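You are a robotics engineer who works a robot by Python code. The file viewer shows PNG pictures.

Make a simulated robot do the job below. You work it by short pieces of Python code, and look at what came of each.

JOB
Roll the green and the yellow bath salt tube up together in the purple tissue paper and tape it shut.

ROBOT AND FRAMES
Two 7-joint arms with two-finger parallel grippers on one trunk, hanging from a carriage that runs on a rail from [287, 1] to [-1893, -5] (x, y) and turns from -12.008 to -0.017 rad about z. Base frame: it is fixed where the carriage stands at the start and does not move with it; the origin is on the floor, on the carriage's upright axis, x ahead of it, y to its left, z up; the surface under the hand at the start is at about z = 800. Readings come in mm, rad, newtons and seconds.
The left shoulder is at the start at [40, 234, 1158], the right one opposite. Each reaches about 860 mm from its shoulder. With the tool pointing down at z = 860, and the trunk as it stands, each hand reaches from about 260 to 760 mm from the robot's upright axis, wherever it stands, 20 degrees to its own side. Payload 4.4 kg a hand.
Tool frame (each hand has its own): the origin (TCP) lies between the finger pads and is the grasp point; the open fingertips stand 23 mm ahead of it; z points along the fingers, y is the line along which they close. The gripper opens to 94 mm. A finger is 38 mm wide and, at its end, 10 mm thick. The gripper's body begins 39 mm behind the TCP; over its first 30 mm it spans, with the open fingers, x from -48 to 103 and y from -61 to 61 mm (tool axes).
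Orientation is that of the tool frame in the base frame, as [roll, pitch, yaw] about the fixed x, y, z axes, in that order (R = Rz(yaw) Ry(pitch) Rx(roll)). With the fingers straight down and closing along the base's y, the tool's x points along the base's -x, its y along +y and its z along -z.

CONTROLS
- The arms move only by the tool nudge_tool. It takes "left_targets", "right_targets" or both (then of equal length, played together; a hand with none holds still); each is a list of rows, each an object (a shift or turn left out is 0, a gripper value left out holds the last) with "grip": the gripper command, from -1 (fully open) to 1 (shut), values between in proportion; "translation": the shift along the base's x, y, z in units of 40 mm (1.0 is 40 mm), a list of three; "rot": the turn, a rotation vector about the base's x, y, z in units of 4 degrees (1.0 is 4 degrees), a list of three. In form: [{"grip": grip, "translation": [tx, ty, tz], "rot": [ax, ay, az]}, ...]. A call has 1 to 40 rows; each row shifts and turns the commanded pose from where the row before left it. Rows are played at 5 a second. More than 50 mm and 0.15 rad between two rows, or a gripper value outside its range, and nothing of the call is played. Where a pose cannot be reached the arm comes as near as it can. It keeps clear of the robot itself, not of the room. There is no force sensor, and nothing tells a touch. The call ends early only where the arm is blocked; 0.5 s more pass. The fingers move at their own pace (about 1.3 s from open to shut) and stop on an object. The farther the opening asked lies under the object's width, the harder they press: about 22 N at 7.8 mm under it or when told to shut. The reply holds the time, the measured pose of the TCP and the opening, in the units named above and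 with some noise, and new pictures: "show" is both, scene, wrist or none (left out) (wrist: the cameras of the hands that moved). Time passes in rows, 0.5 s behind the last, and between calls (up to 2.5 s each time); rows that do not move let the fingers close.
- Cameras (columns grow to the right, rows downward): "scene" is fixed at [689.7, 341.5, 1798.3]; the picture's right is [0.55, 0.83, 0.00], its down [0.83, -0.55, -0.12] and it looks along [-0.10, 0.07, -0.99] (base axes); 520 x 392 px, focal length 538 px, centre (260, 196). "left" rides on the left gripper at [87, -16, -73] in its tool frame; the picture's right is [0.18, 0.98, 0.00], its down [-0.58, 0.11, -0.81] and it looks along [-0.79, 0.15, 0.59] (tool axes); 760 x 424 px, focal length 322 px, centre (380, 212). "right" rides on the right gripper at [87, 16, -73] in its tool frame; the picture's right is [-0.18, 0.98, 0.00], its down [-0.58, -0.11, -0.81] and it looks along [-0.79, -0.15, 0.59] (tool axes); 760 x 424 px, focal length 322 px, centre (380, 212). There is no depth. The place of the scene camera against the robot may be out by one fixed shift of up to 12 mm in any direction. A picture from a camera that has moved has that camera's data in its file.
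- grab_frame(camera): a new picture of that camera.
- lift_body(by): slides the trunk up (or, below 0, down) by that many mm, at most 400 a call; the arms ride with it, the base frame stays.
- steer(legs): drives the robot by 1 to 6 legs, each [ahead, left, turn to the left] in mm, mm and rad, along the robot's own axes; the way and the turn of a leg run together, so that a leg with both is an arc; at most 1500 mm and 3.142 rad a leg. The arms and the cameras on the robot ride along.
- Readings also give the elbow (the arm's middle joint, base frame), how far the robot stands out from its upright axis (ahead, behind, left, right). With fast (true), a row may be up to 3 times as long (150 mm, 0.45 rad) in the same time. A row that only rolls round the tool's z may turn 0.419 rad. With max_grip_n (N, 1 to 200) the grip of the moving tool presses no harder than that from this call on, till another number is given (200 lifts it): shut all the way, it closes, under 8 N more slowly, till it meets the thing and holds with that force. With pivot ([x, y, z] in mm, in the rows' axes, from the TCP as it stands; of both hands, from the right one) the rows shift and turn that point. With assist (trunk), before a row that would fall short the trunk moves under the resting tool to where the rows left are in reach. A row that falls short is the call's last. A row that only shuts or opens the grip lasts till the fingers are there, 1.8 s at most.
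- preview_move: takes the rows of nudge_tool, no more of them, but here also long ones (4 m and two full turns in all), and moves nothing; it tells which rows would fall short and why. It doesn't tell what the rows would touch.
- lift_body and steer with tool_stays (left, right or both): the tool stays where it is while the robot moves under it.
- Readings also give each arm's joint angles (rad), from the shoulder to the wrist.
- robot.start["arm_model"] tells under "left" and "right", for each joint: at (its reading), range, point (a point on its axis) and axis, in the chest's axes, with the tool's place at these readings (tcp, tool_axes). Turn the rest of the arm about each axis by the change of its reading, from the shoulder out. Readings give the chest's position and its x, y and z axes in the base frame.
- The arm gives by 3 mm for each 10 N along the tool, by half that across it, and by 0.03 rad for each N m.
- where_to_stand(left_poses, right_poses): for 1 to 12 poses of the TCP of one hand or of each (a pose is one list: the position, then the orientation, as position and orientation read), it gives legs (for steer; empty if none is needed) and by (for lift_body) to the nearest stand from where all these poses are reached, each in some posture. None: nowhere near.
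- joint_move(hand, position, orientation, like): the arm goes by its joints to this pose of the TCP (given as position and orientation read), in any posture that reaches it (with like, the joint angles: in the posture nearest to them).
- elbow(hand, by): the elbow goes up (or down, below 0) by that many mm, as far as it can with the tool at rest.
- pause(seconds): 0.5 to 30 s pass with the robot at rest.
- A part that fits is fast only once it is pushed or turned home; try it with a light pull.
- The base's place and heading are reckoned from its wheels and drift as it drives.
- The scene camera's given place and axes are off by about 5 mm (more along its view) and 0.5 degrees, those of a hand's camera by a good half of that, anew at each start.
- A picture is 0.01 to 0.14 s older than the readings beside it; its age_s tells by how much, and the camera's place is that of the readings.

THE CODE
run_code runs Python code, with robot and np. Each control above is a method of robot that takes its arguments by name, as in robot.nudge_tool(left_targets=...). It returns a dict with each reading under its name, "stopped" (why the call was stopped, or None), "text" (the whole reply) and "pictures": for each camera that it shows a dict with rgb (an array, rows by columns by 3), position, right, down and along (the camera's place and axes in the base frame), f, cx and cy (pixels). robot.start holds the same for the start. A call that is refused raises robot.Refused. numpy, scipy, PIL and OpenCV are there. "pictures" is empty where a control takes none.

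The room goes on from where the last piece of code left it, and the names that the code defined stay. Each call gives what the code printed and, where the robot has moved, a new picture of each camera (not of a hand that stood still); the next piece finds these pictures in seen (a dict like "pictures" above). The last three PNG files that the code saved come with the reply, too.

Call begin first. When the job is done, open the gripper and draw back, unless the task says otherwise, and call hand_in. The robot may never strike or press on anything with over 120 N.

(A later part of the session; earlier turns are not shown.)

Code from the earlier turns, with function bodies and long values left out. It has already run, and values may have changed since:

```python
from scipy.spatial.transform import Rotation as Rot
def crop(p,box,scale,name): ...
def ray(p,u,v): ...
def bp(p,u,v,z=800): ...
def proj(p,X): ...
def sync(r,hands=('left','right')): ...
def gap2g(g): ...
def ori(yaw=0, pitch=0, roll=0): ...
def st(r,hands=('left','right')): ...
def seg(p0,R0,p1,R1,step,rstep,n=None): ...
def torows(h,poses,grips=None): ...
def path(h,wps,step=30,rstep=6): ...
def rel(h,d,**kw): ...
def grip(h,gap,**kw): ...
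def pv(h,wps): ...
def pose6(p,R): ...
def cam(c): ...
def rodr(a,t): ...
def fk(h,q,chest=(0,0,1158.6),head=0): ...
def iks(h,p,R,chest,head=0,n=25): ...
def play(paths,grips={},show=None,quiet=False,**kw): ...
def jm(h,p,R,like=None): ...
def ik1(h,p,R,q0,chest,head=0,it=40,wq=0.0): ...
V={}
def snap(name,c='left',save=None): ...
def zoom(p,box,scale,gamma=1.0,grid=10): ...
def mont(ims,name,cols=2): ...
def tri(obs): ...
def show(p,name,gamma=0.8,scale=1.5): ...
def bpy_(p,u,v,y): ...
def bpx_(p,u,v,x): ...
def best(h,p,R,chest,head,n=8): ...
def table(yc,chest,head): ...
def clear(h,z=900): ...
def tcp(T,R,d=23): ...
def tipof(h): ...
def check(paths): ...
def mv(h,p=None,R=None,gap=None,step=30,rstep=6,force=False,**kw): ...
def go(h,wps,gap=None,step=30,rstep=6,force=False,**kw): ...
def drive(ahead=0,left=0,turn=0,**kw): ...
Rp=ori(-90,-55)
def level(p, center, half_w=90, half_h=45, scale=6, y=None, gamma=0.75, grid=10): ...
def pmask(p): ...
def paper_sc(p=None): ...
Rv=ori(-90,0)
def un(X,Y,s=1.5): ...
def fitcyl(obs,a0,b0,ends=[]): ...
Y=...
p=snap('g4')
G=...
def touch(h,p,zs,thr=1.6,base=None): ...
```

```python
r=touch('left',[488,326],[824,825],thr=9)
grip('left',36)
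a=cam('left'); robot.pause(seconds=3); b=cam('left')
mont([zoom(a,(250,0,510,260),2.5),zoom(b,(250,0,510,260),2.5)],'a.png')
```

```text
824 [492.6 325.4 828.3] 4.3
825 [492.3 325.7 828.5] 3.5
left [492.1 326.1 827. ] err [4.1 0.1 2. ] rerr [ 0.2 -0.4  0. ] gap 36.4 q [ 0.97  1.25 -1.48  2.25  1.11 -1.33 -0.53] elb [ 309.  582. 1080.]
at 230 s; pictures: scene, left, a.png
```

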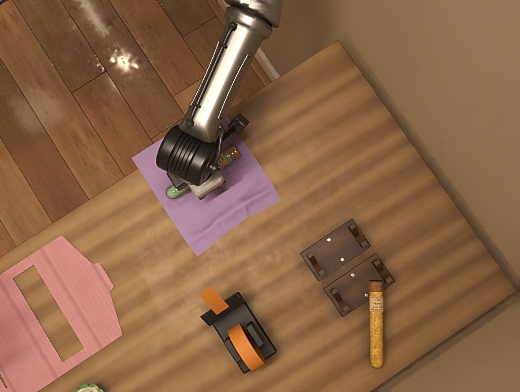

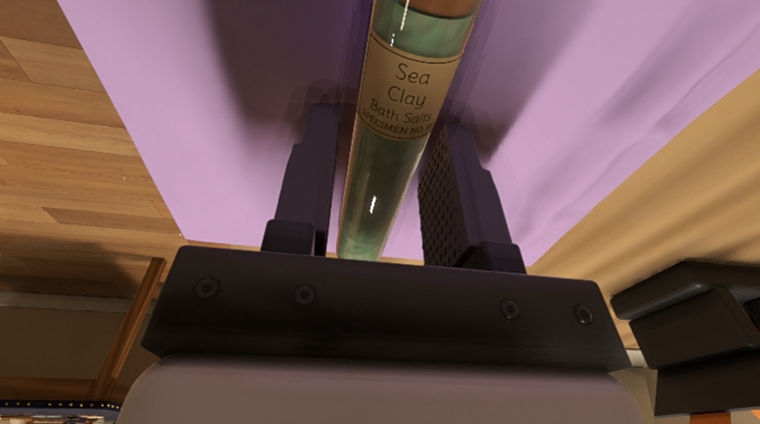

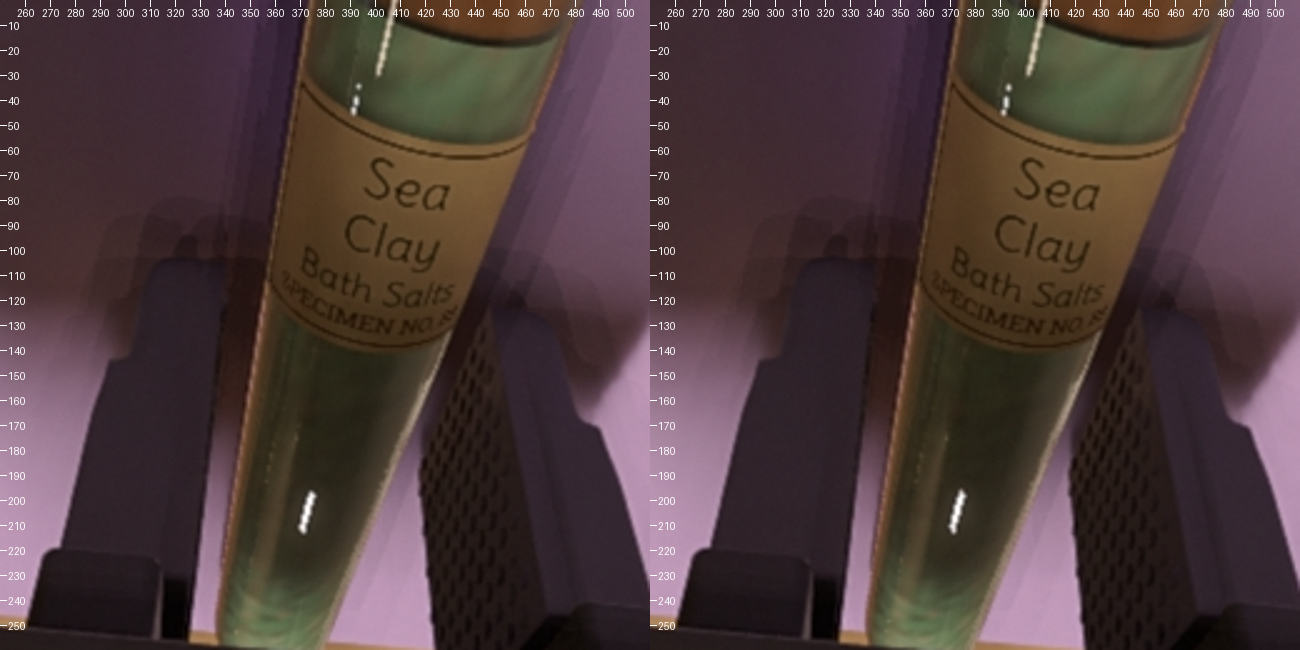

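```python
clear('left',900)
mv('left',[640,420,930],ori(-33,0),gap=50,quiet=True)
r=drive(120)
ax=(Y[1]-Y[0])/np.linalg.norm(Y[1]-Y[0]); yc=Y[1]-77*ax
def frame(x,zh=(0,0,-1)):
    x=np.array(x,float)/np.linalg.norm(x); z=np.array(zh,float); z=z-x*(z@x); z/=np.linalg.norm(z); return Rot.from_matrix(np.c_[x,np.cross(z,x),z])
Ry=frame(ax); print(yc,ax)
mv('left',tcp(yc,Ry,60),Ry,step=20)
show(snap('y1'),'a.png')
```

```text
[272.6, -1.2, 0.006] None [552.0, 94.0, 639.0, 565.0]
left [767.4 418.3 934.2] err [0. 0. 0.] rerr [0. 0. 0.] gap 50.6 q [ 1.25  1.16 -1.32  1.75  1.44 -1.55 -0.01] elb [ 476.  567. 1110.]
right [ 641.5 -116.  1018.3] err [0. 0. 0.] rerr [0. 0. 0.] gap 94.0 q [ 1.43  0.84 -1.36  2.34  1.6  -1.36  0.27] elb [ 585. -489. 1128.]
[884.97066247 435.89369296 817.46111832] [-0.8324838   0.54684943  0.08903043]
left [890.  432.3 878.4] err [ 0.6 -0.7  1.2] rerr [0.3 0.2 0.2] gap 50.6 q [ 1.26  0.79 -1.35  1.08  1.35 -1.55 -0.3 ] elb [ 581.  482. 1078.]
at 238 s; pictures: scene, right, left, a.png
```

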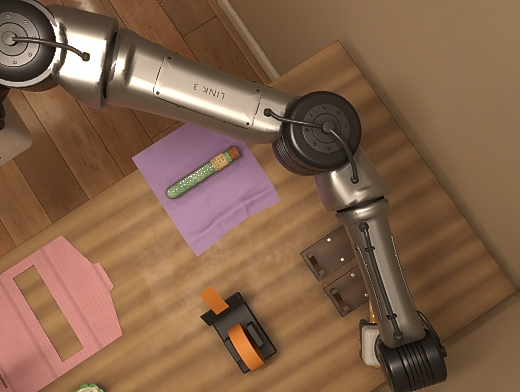

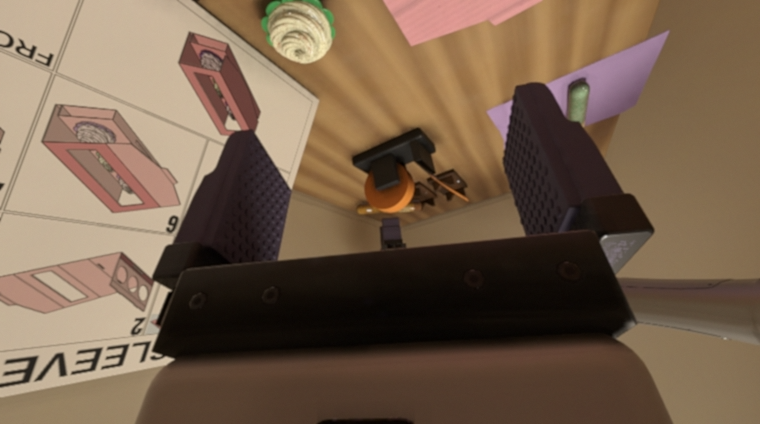

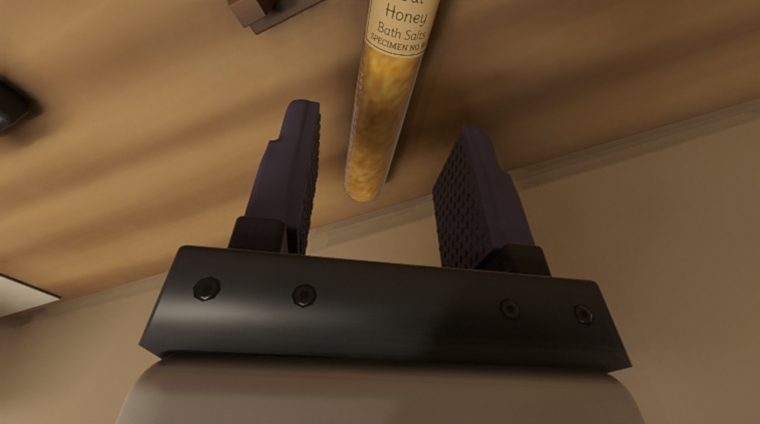

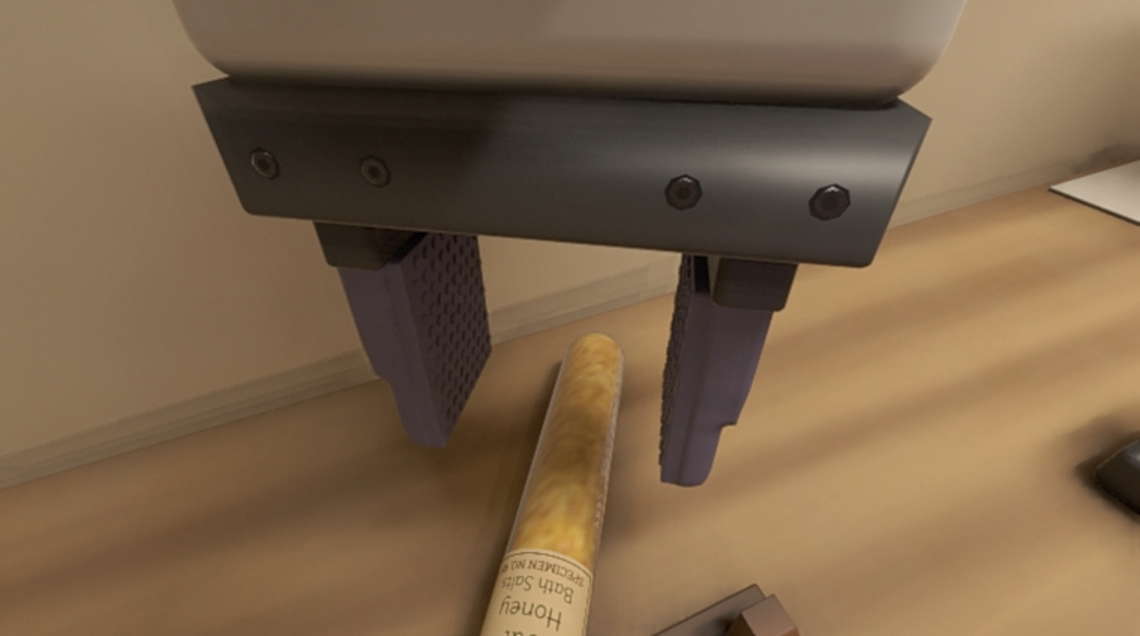

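```python
mv('left',tcp(yc,Ry,14),gap=40,step=7)
grip('left',0,max_grip_n=15)
show(snap('y2'),'a.png')
rel('left',[0,0,25],step=6,quiet=True)
rel('left',[-10,0,65],step=15)
```

```text
left [884.4 434.7 833.2] err [-1.6 -0.5  1.8] rerr [0.1 0.2 0.1] gap 40.3 q [ 1.21  0.77 -1.39  1.04  1.35 -1.47 -0.32] elb [ 582.  479. 1060.]
left [884.4 434.7 833.1] err [-1.6 -0.5  1.7] rerr [0.1 0.2 0.1] gap 24.5 q [ 1.21  0.77 -1.39  1.04  1.35 -1.47 -0.32] elb [ 582.  479. 1060.]
left [872.6 434.7 922.2] err [-3.4 -0.5  0.8] rerr [0.1 0.2 0.1] gap 24.5 q [ 1.33  0.86 -1.37  1.22  1.4  -1.62 -0.25] elb [ 569.  506. 1100.]
at 245 s; pictures: scene, left, a.png
```

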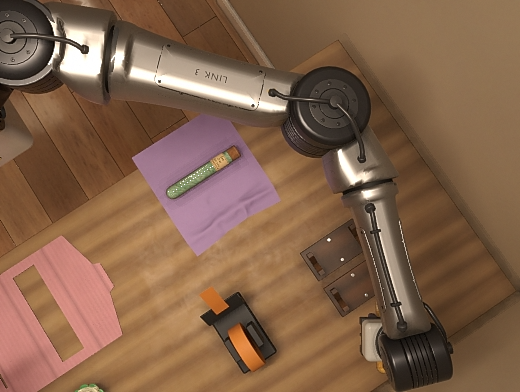

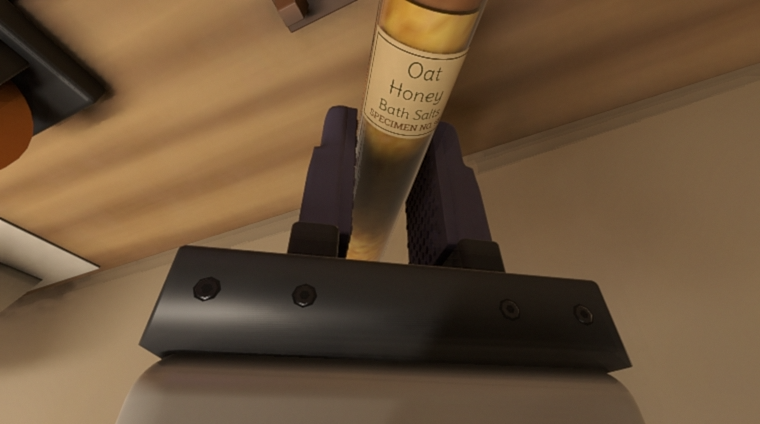

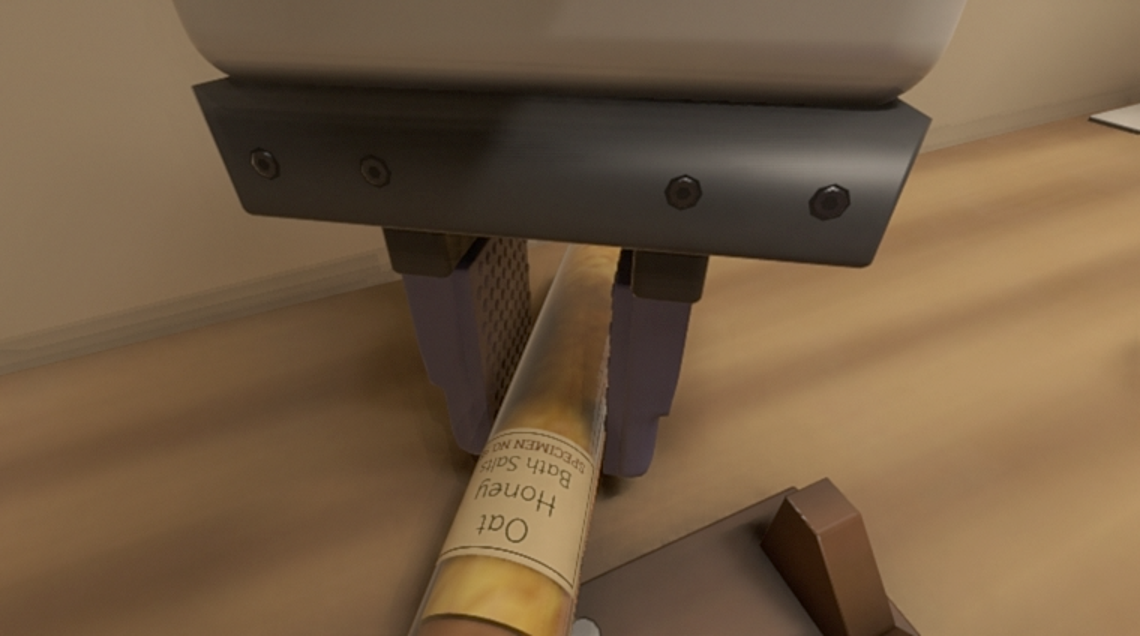

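```python
mv('left',[830,430,925],Rv,step=15,rstep=5)
r=drive(-320)
mv('left',[532,326,885],Rv,step=15)
mv('right',[430,60,950],ori(90,0,25),quiet=True)
mv('right',[500,165,850],ori(90,0,28),step=20)
p=snap('o3','right'); show(p,'a.png')
show(snap('y3'),'b.png')
```

```text
left [828.4 430.  926.5] err [-1.6  0.   1.5] rerr [0.1 0.2 0.1] gap 24.5 q [ 1.3   1.03 -1.37  1.48  1.44 -1.54 -1.13] elb [ 525.  541. 1104.]
[-45.5, -3.2, 0.009] None [612.0, 94.0, 610.0, 565.0]
left [512.  430.4 926.1] err [0. 0. 0.] rerr [0. 0. 0.] gap 24.5 q [ 1.3   1.02 -1.37  1.48  1.44 -1.54 -1.13] elb [ 205.  538. 1104.]
right [ 324.2 -117.5 1018.6] err [0. 0. 0.] rerr [0. 0. 0.] gap 94.0 q [ 1.43  0.84 -1.36  2.34  1.6  -1.37  0.27] elb [ 272. -491. 1124.]
left [532.5 325.7 885. ] err [ 0.5 -0.3  0. ] rerr [0.1 0.2 0.2] gap 24.5 q [ 1.25  0.83 -1.38  1.49  1.36 -1.51 -0.93] elb [ 251.  492. 1076.]
right [501.8 168.4 850.1] err [1.8 3.4 0.1] rerr [ 0.  -0.3 -0.1] gap 94.0 q [ 1.19 -0.02 -1.47  1.14  1.4  -1.06 -0.47] elb [ 344. -194. 1026.]
at 257 s; pictures: scene, right, left, a.png, b.png
```

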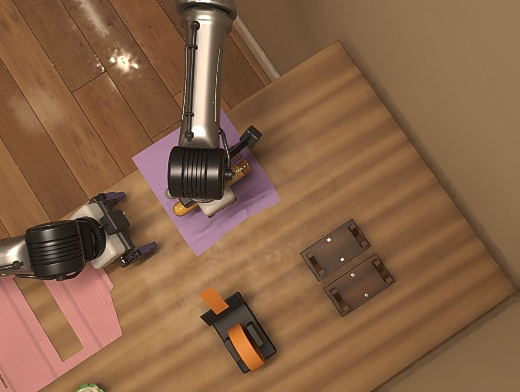

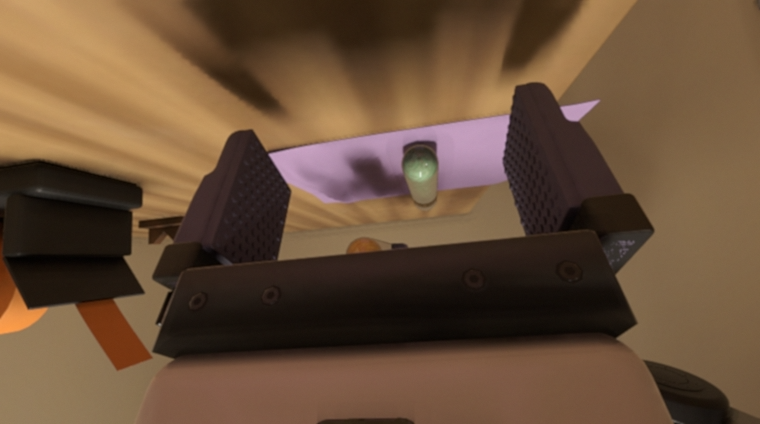

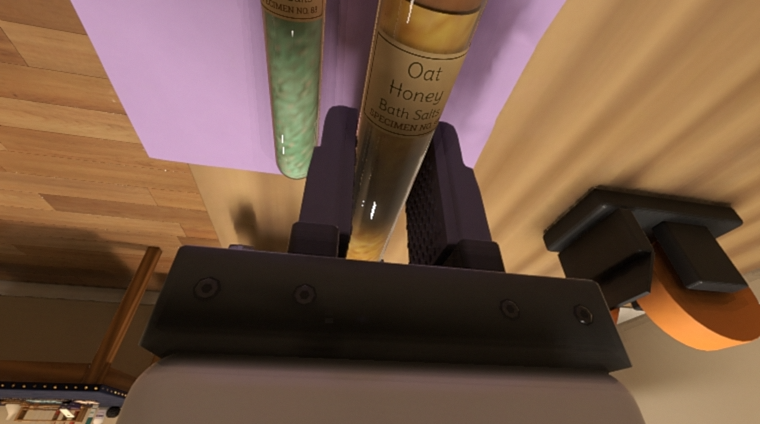

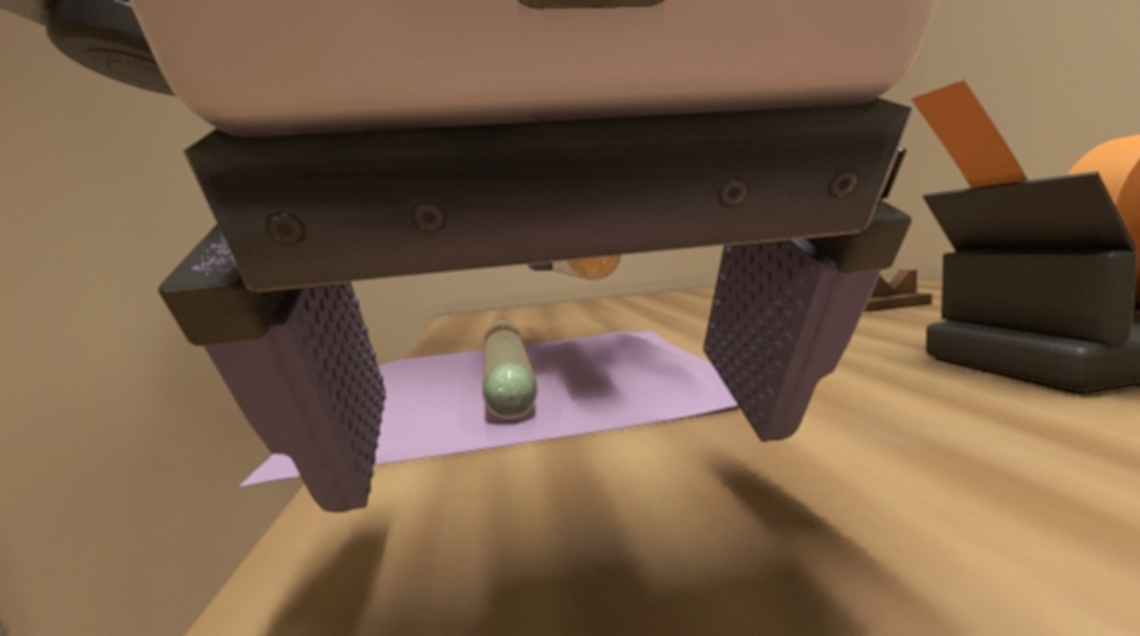

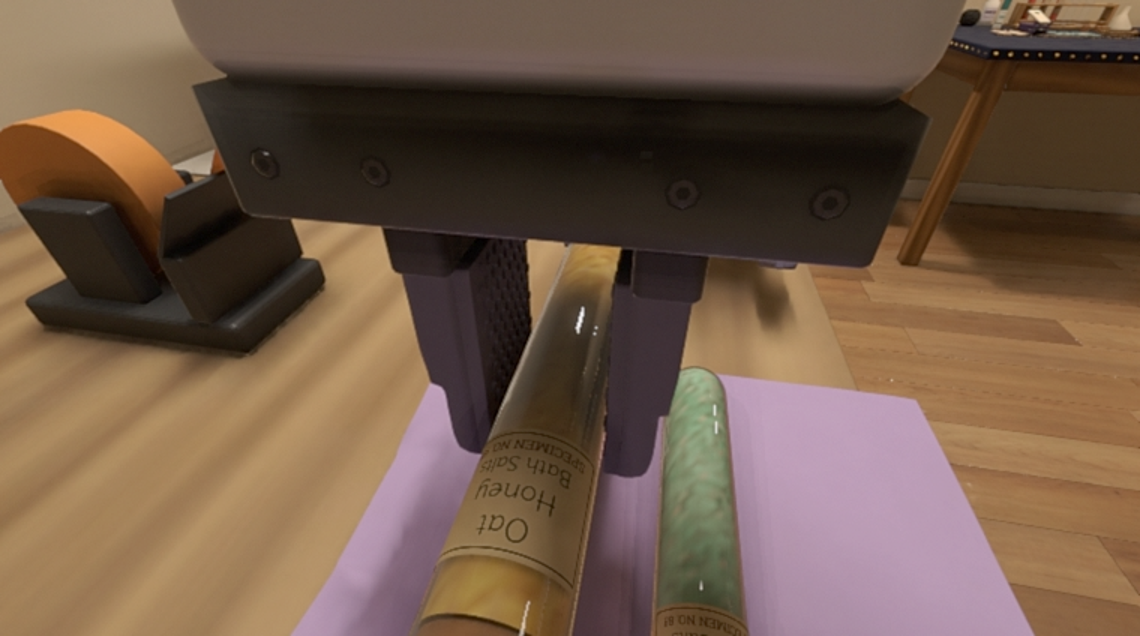

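```python
p=V['y3']
for q in [(695,390),(698,630)]: print('green',bp(p,*un(*q),814.5).round(1))
for q in [(917,400),(1025,634),(430,384)]: print('paper',bp(p,*un(*q),800).round(1))
for q in [(855,390),(800,262)]: print('table edge',bp(p,*un(*q),800).round(1))
xg=bp(p,*un(697,520),814.5)[0]
mv('left',[xg+40.5,326,840],step=8)
r=touch('left',[xg+40.5,326],[834,832,830,829,828,827,826],thr=9)
level(snap('o3','right'),(510,825),80,30,6,y=262).save('a.png')
```

```text
green [489.8 260.5 814.5]
green [490.5 352.  814.5]
paper [389.4 232.4 800. ]
paper [393.9 328.8 800. ]
paper [608.  264.9 800. ]
table edge [415.1 231.  800. ]
table edge [417.9 111.9 800. ]
left [531.9 324.6 837.5] err [ 1.3 -1.4 -2.5] rerr [0.1 0.2 0.2] gap 24.5 q [ 1.18  0.81 -1.4   1.44  1.32 -1.43 -0.95] elb [ 248.  489. 1057.]
834 [531.5 325.  832.3] -1.7
832 [531.1 324.3 832. ] 0.0
830 [531.8 326.3 829.4] -0.6
829 [531.7 325.4 828.2] -0.8
828 [531.8 325.4 828.2] 0.2
827 [532.1 326.2 828.3] 1.3
826 [532.1 326.2 828.1] 2.1
at 263 s; pictures: scene, left, a.png
```

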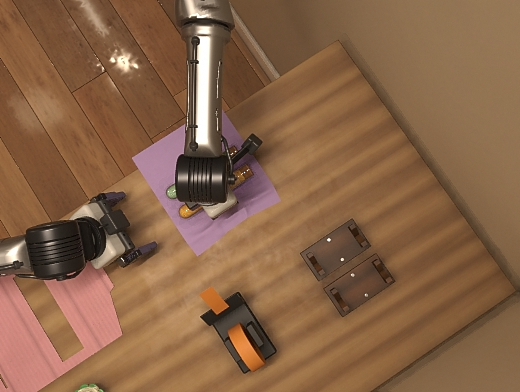

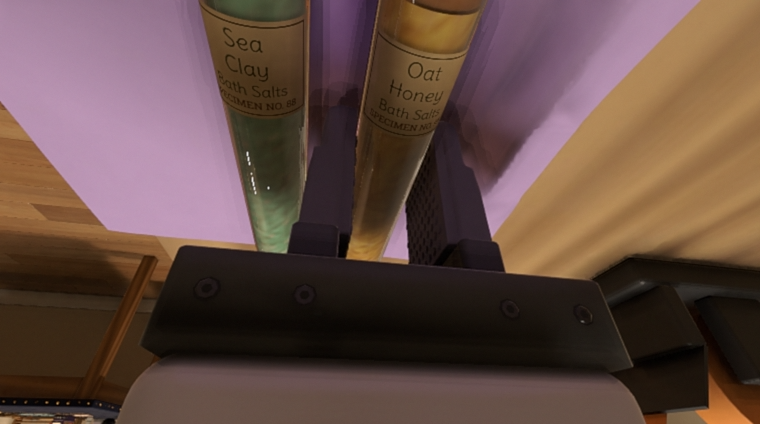

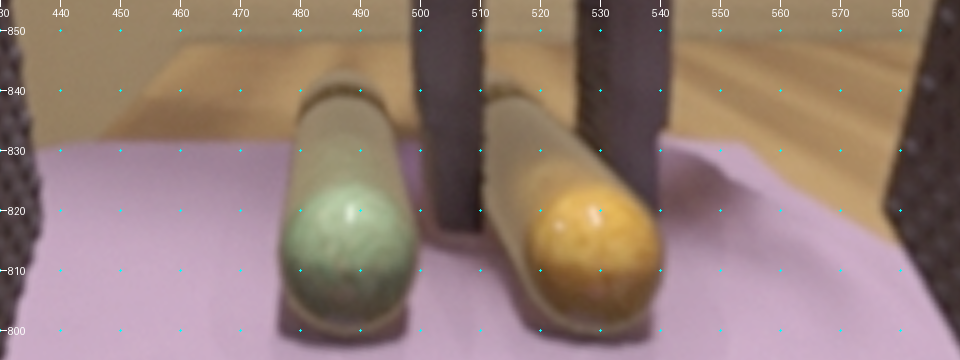

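```python
mv('left',[xg+40.5,326,828],step=3,quiet=True)
grip('left',30)
mv('left',[xg+40.5,326,860],step=5,quiet=True)
grip('left',80)
mv('left',[510,326,860],step=10,quiet=True)
mv('left',[510,326,830],step=6)
ims=[level(snap('o3','right'),(510,825),80,30,6,y=262)]
# far finger moves, near finger stays
gs=np.linspace(78,56,8)
play({'left':[(np.array([474+g/2,326,830.]),Rv) for g in gs]},{'left':[gap2g(g) for g in gs]},max_grip_n=8)
ims.append(level(snap('o3','right'),(510,825),80,30,6,y=262))
grip('left',0,max_grip_n=8)
ims.append(level(snap('o3','right'),(510,825),80,30,6,y=262))
mont(ims,'a.png',1)
```

```text
left [531.8 326.1 828.3] err [1.2 0.1 0.3] rerr [-0.1 -0.1  0.4] gap 30.6 q [ 1.16  0.8  -1.39  1.43  1.31 -1.4  -0.96] elb [ 252.  486. 1052.]
left [531.9 324.6 858.4] err [ 1.3 -1.4 -1.6] rerr [-0.1 -0.1  0.4] gap 80.6 q [ 1.22  0.83 -1.4   1.47  1.34 -1.45 -0.94] elb [ 256.  490. 1068.]
left [510.3 326.  829.9] err [ 0.3  0.  -0.1] rerr [-0.1 -0.1  0.4] gap 80.6 q [ 1.16  0.86 -1.41  1.52  1.31 -1.4  -0.9 ] elb [ 240.  499. 1054.]
left [501.1 325.5 830.1] err [-0.9 -0.5  0.1] rerr [ 0.1 -0.   0.2] gap 68.4 q [ 1.15  0.87 -1.41  1.56  1.3  -1.4  -0.88] elb [ 235.  500. 1054.]
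left [503.9 324.6 831.1] err [ 1.9 -1.4  1.1] rerr [ 0.1 -0.   0.2] gap 49.8 q [ 1.15  0.87 -1.41  1.56  1.3  -1.4  -0.89] elb [ 235.  500. 1054.]
at 278 s; pictures: scene, left, a.png
```

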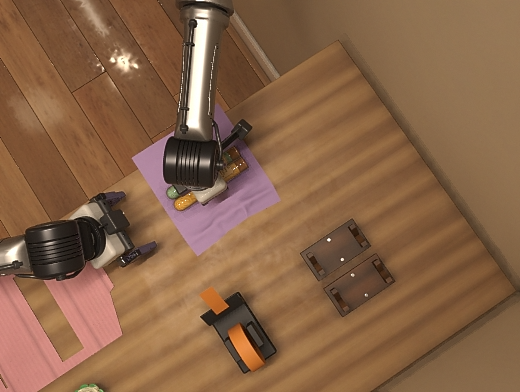

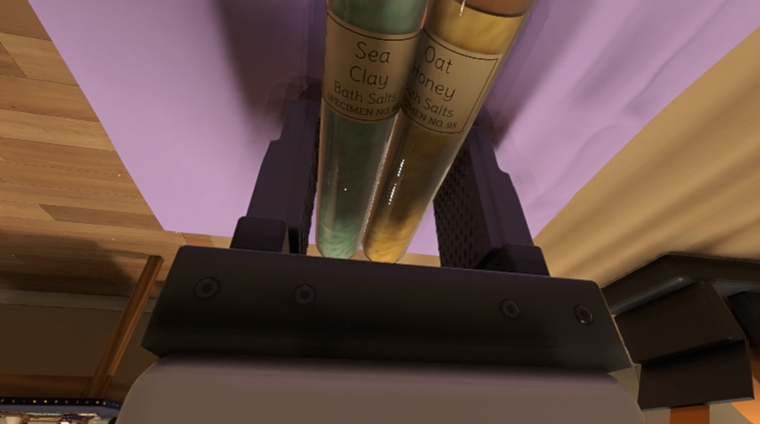

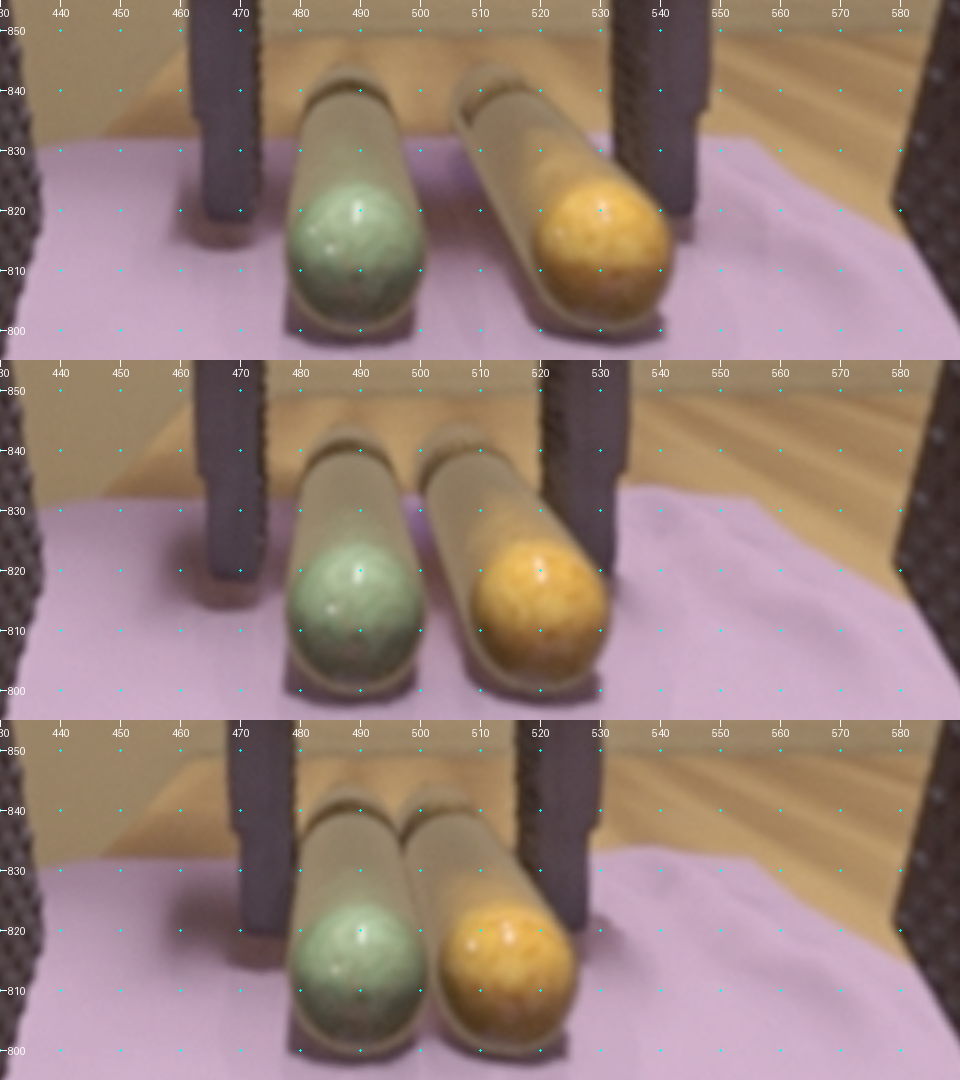

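```python
ims=[level(snap('o3','right'),(510,825),60,30,6,y=262)]
mv('left',[502,326,835],step=1.5)
ims.append(level(snap('o3','right'),(510,825),60,30,6,y=262))
robot.pause(seconds=3)
ims.append(level(snap('o3','right'),(510,825),60,30,6,y=262))
mv('left',[502,326,830],step=1.5)
ims.append(level(snap('o3','right'),(510,825),60,30,6,y=262))
mont(ims,'a.png',2)
```

```text
left [503.1 326.3 834.7] err [ 1.1  0.3 -0.3] rerr [ 0.1 -0.   0.2] gap 49.7 q [ 1.16  0.87 -1.41  1.56  1.31 -1.41 -0.89] elb [ 233.  504. 1055.]
left [503.4 324.9 831. ] err [ 1.4 -1.1  1. ] rerr [ 0.1 -0.1  0.2] gap 49.7 q [ 1.15  0.87 -1.41  1.56  1.3  -1.4  -0.88] elb [ 236.  504. 1054.]
at 287 s; pictures: scene, a.png
```

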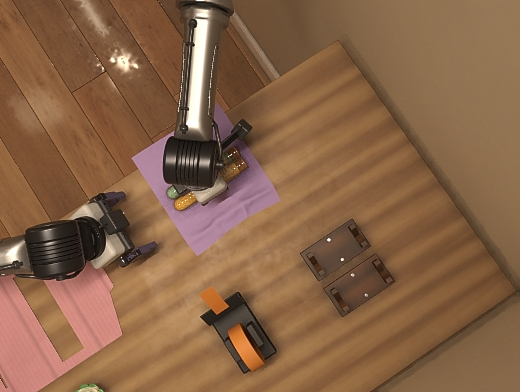

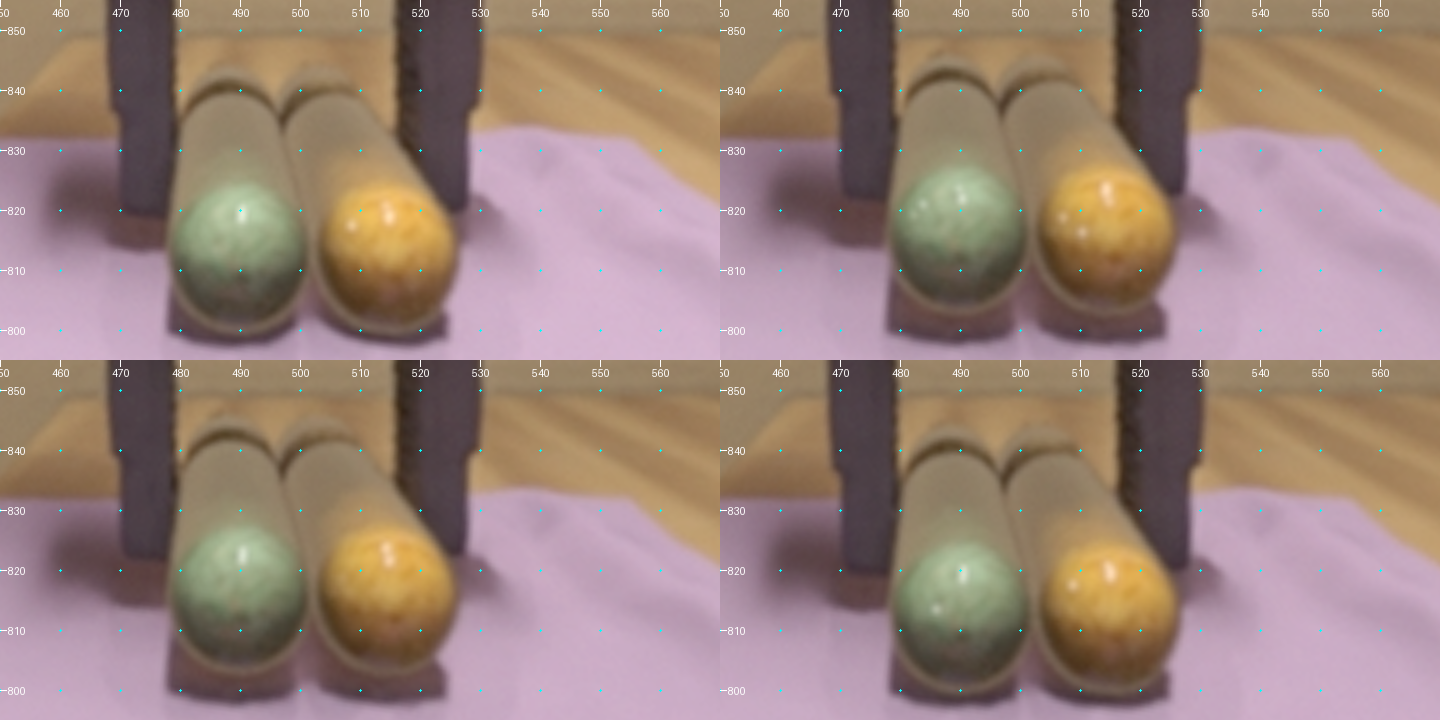

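```python
grip('left',60,max_grip_n=12)
clear('left',870)
mv('left',tcp([407,326,803],Rp,55)+[20,0,40],ori(-90,-45),gap=46)
mv('left',tcp([407,326,803],Rp,50),Rp,step=10)
mv('left',tcp([407,326,803],Rp),step=6)
show(snap('pin1'),'b.png')
mv('right',[460,165,850],ori(90,0,28),step=20)
level(snap('o3','right'),(460,825),90,35,6,y=307).save('a.png')
```

```text
left [502.3 326.2 830.3] err [0.3 0.2 0.3] rerr [ 0.1 -0.1  0.2] gap 59.5 q [ 1.15  0.87 -1.41  1.56  1.3  -1.4  -0.89] elb [ 236.  505. 1055.]
left [382.7 325.8 875.8] err [ 0.8 -0.2  1.3] rerr [ 0.1 -0.   0. ] gap 45.4 q [ 0.89  1.3  -1.42  2.34  0.29 -1.06 -0.19] elb [  94.  588. 1080.]
left [366.5 325.1 831.8] err [ 0.5 -0.9  0.1] rerr [-0.1  0.   0. ] gap 45.4 q [ 0.7   1.28 -1.45  2.3  -0.17 -1.01  0.05] elb [  83.  584. 1054.]
left [388.3 324.8 816.4] err [ 0.1 -1.2  0.2] rerr [-0.1  0.   0. ] gap 45.4 q [ 0.71  1.23 -1.44  2.21 -0.16 -0.97  0.04] elb [  94.  578. 1041.]
right [461.9 166.7 851.1] err [1.9 1.7 1.1] rerr [-0.  -0.3 -0.1] gap 94.0 q [ 1.2   0.04 -1.52  1.34  1.34 -1.05 -0.3 ] elb [ 348. -217. 1025.]
at 296 s; pictures: scene, right, left, b.png, a.png
```

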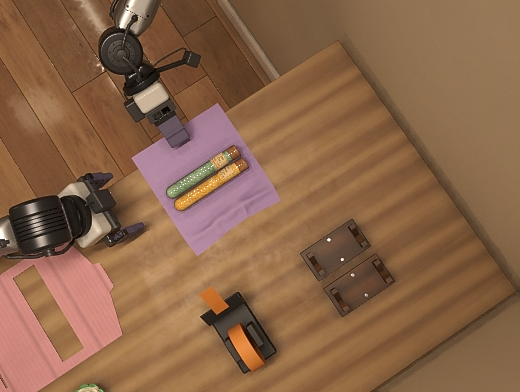

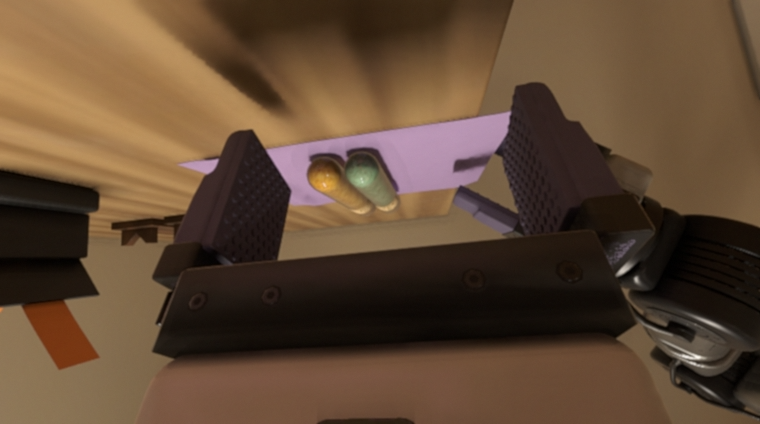

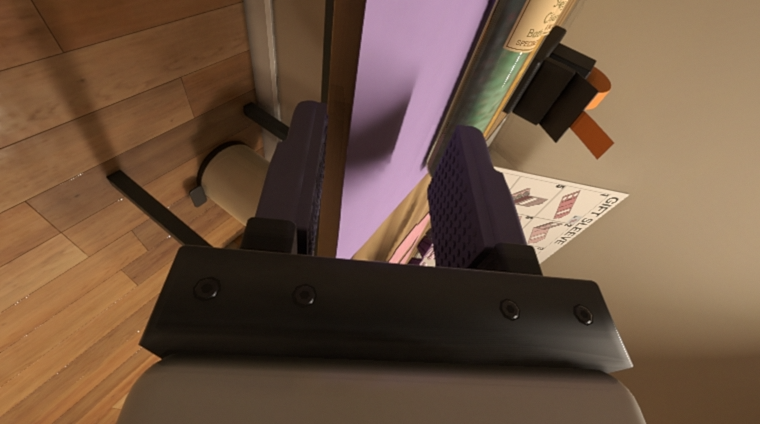

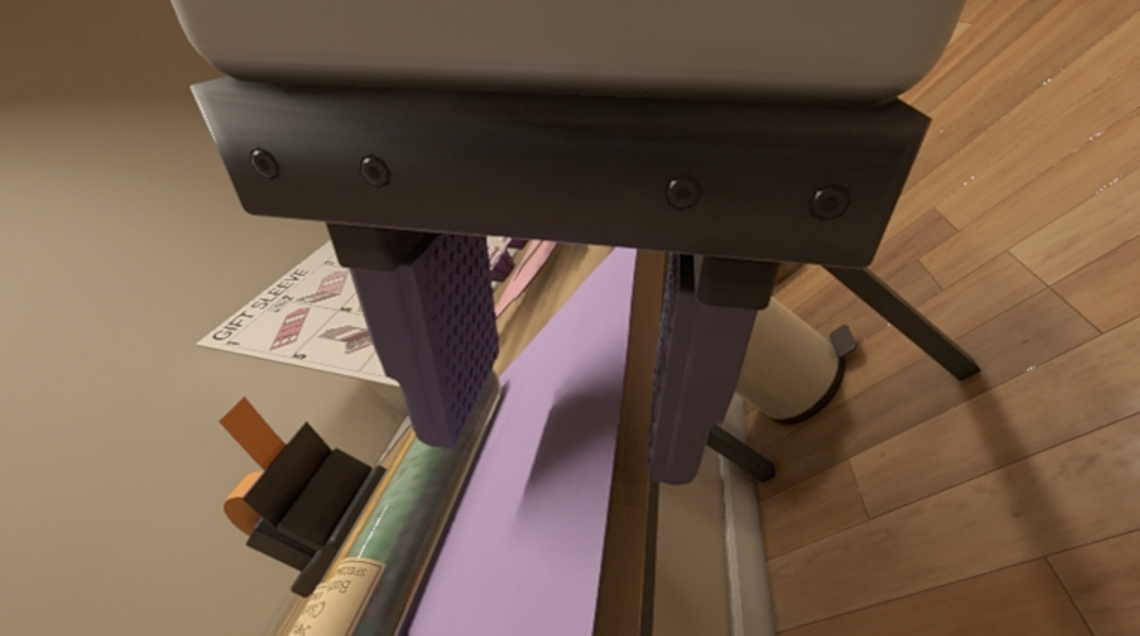

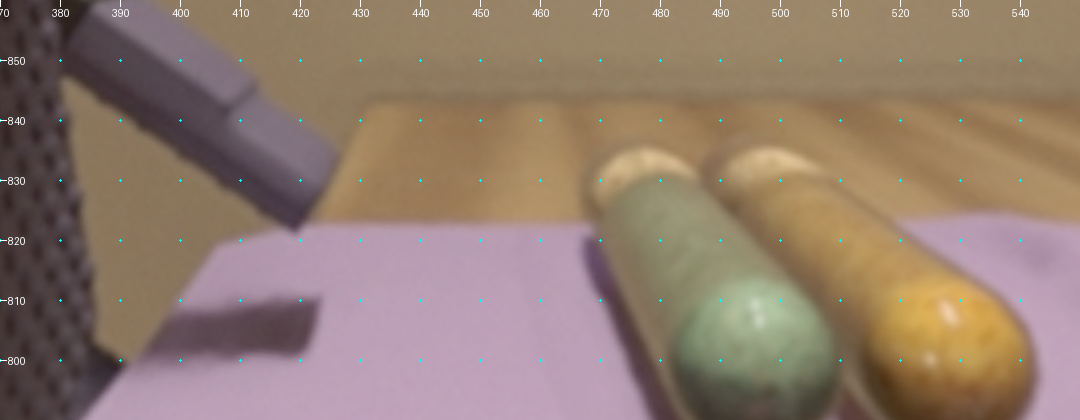

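```python
grip('left',0,max_grip_n=10)
mv('right',[505,165,850],ori(90,0,28),step=20,quiet=True)
def invol(al,xA,L,Rr=13.5,zA=814.5,y=326,pmin=-55,pmax=42):
    a=np.radians(al); t=np.array([xA-Rr*np.sin(a),y,zA-Rr*np.cos(a)]); d=np.array([-np.cos(a),0,np.sin(a)])
    T=t+d*(L-Rr*a); R=ori(-90,float(np.clip(al-90,pmin,pmax))); return tcp(T,R),R
pa=[invol(a,491.5,83) for a in np.arange(4,161,4)]
print(check({'left':pa}))
play({'left':pa[:23]})
ims=[level(snap('o3','right'),(500,835),70,40,6,y=232)]
play({'left':pa[23:]})
ims.append(level(snap('o3','right'),(500,835),70,40,6,y=232))
mont(ims,'a.png',1)
```

```text
left [388.5 325.  816.2] err [ 0.3 -1.   0. ] rerr [-0.1  0.   0. ] gap 2.1 q [ 0.71  1.23 -1.44  2.21 -0.16 -0.97  0.04] elb [  94.  578. 1041.]
True
left [481.5 325.  899.7] err [ 0.5 -1.   0.5] rerr [-0.1 -0.1  0.1] gap 2.1 q [ 1.26  0.94 -1.4   1.7   1.4  -1.53 -0.83] elb [ 226.  521. 1087.]
left [543.9 324.3 859.3] err [-0.9 -1.7 -0.5] rerr [ 0.3 -0.4  0.1] gap 2.1 q [ 1.34  0.39 -1.68  0.58  1.75 -2.   -1.37] elb [ 340.  349. 1071.]
at 310 s; pictures: scene, right, left, a.png
```

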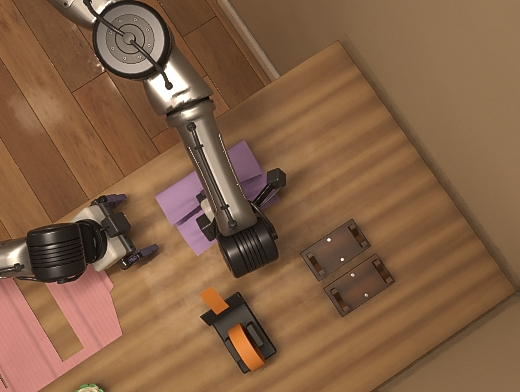

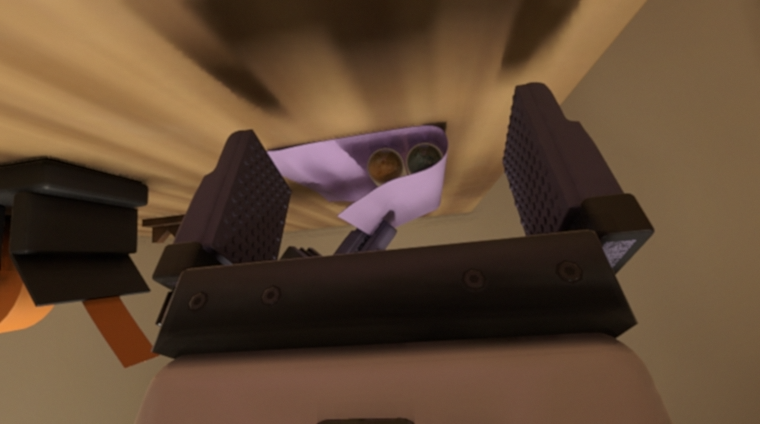

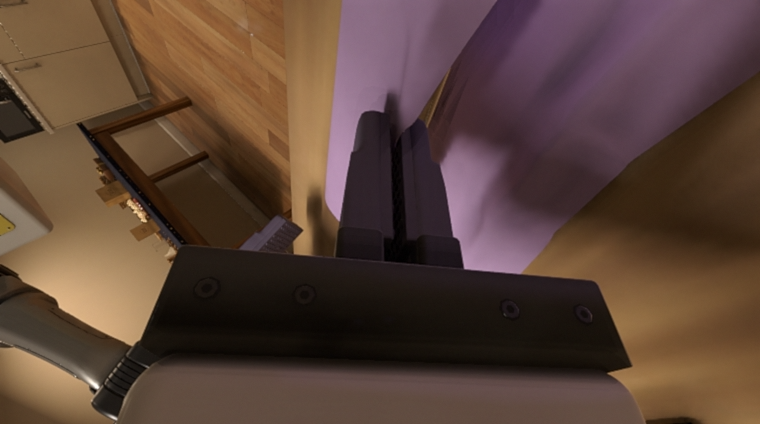

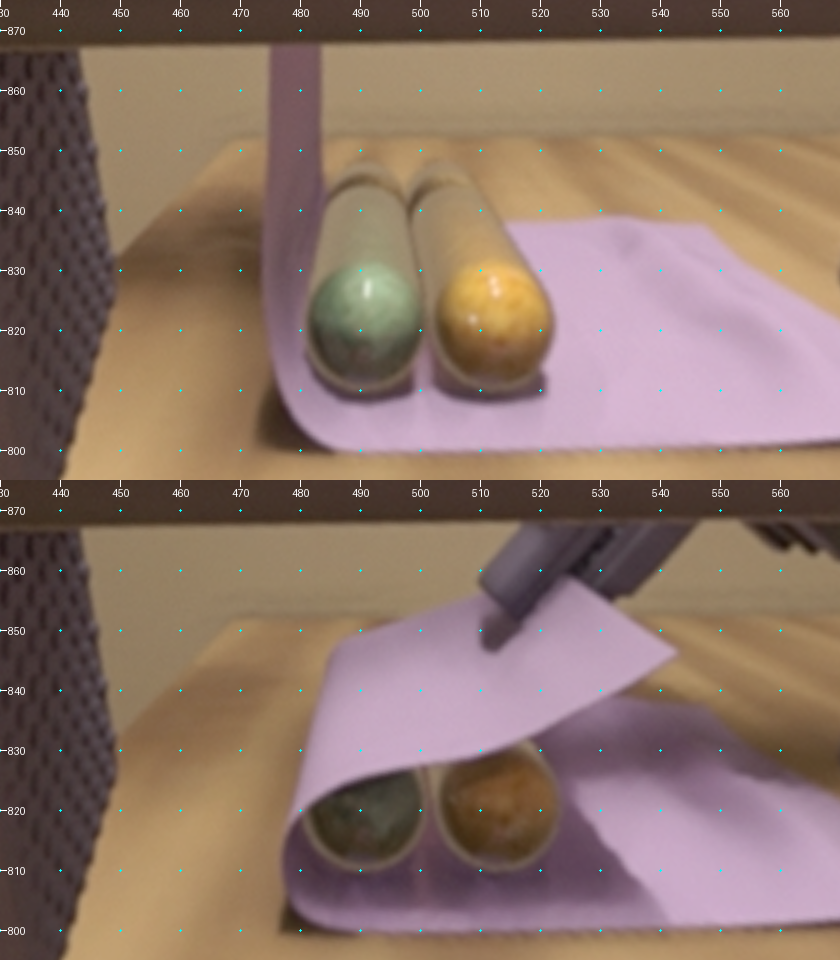

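```python
grip('left',22,max_grip_n=15)
ims=[level(snap('o3','right'),(510,835),70,40,6,y=232)]
R_=ori(-90,30)
mv('left',tcp([552,326,858],R_),R_,step=4,rstep=2)
ims.append(level(snap('o3','right'),(510,835),70,40,6,y=232))
mv('left',[560,326,915],Rv,step=10,rstep=5)
robot.pause(seconds=1)
ims.append(level(snap('o3','right'),(510,835),70,40,6,y=232))
mont(ims,'a.png',2)
```

```text
left [543.8 324.7 859. ] err [-1.  -1.3 -0.8] rerr [-0.2 -0.1  0.1] gap 22.0 q [ 1.34  0.39 -1.68  0.56  1.75 -2.   -1.38] elb [ 341.  351. 1070.]
left [564.1 324.9 879.2] err [ 0.6 -1.1  1.3] rerr [ 0.1  0.1 -0. ] gap 22.0 q [ 1.4   0.48 -1.69  0.77  1.76 -1.83 -1.28] elb [ 334.  382. 1095.]
left [560.8 325.7 915.1] err [ 0.8 -0.3  0.1] rerr [-0.2 -0.1 -0.2] gap 22.0 q [ 1.48  0.79 -1.64  1.38  1.53 -1.42 -0.98] elb [ 277.  479. 1127.]
at 316 s; pictures: scene, left, a.png
```

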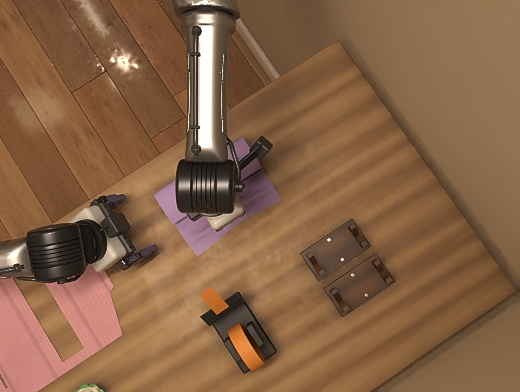

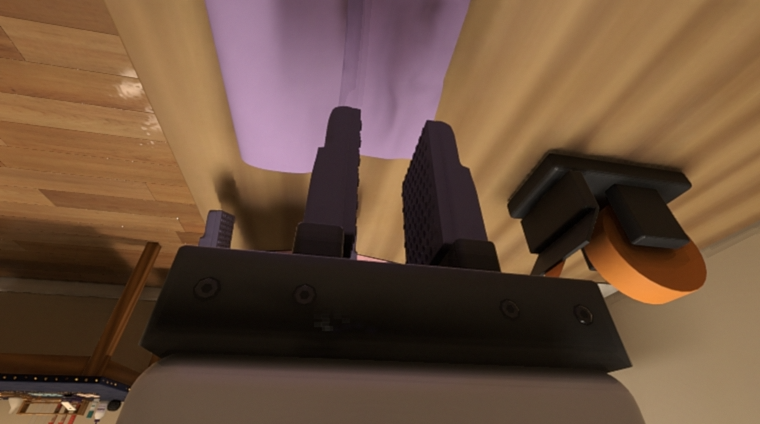

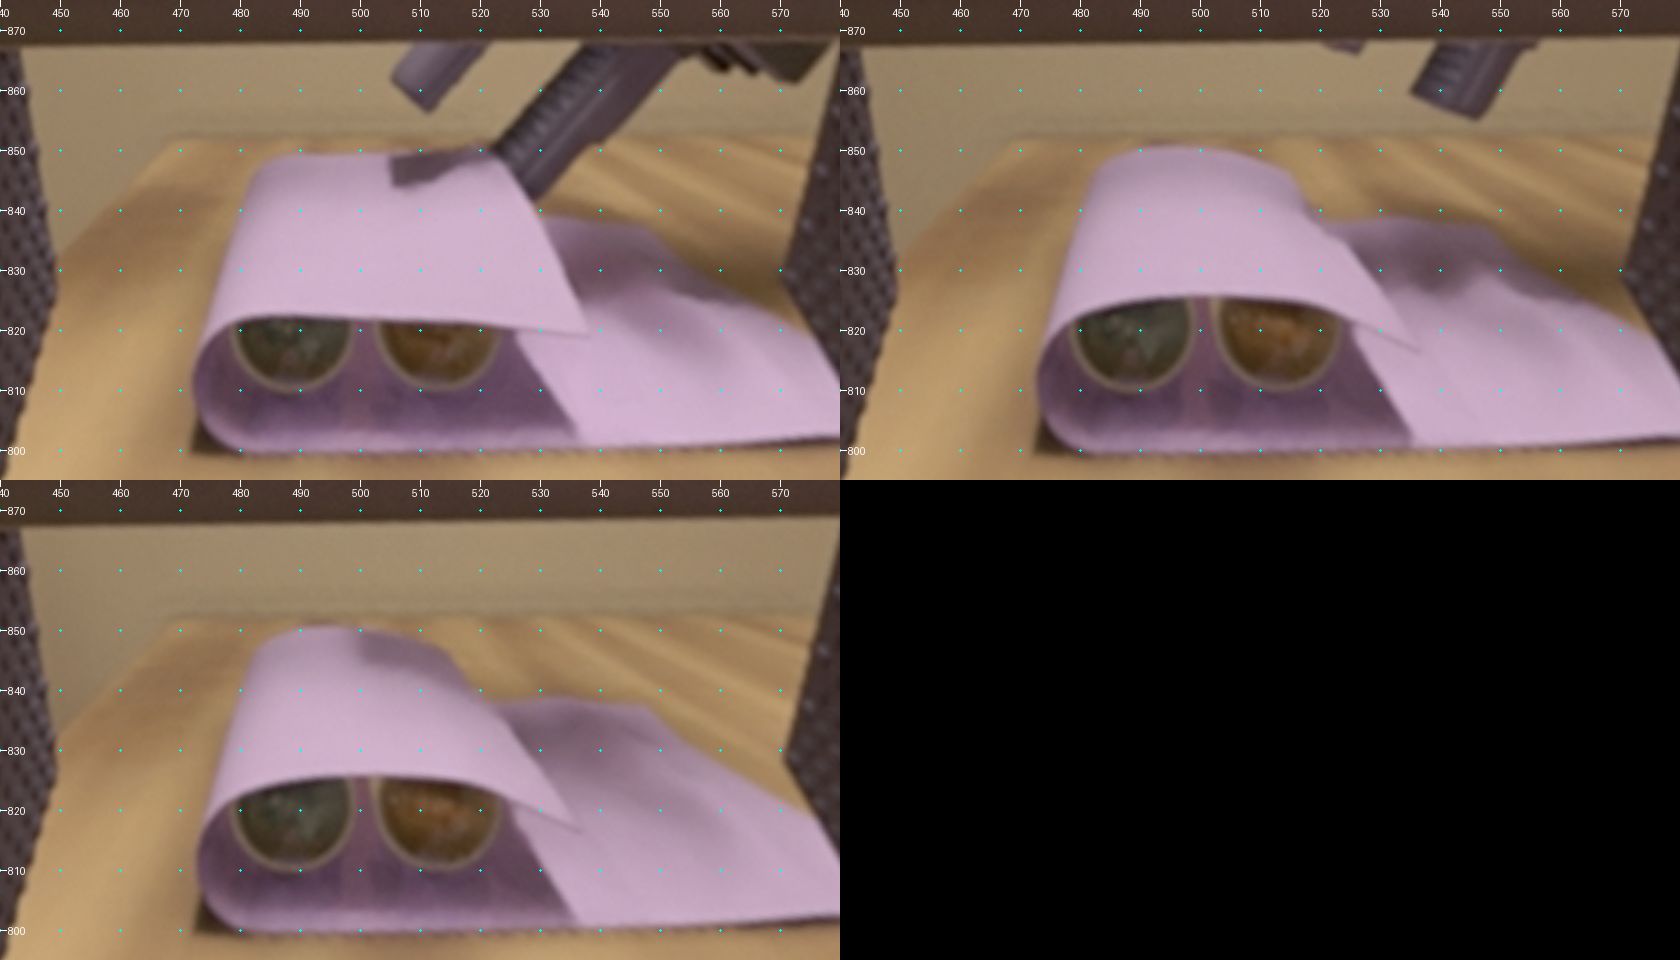

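```python
def ob(c=(510,825),w=60,h=30,s=7,y=232): return level(snap('o','right'),c,w,h,s,y=y)
mv('left',[502.5,326,870],Rv,gap=60,step=15)
ims=[]
mv('left',[502.5,326,842],step=4); ims.append(ob())
mv('left',[502.5,326,830],step=3); ims.append(ob())
grip('left',0,max_grip_n=8); ims.append(ob())
show(cam('left'),'b.png')
mont(ims,'a.png',2)
```

```text
left [503.4 326.  870.3] err [0.9 0.  0.3] rerr [-0.  -0.1 -0. ] gap 60.1 q [ 1.42  0.9  -1.71  1.61  1.47 -1.32 -0.85] elb [ 246.  512. 1115.]
left [503.1 324.5 842.3] err [ 0.6 -1.5  0.3] rerr [-0. -0. -0.] gap 60.1 q [ 1.38  0.88 -1.71  1.57  1.44 -1.28 -0.86] elb [ 249.  507. 1102.]
left [502.  325.4 831.1] err [-0.5 -0.6  1.1] rerr [-0. -0. -0.] gap 60.1 q [ 1.35  0.87 -1.71  1.56  1.43 -1.26 -0.86] elb [ 248.  503. 1096.]
left [503.8 325.6 830.2] err [ 1.3 -0.4  0.2] rerr [-0. -0. -0.] gap 52.6 q [ 1.35  0.87 -1.71  1.56  1.43 -1.26 -0.86] elb [ 249.  501. 1098.]
at 321 s; pictures: scene, left, b.png, a.png
```

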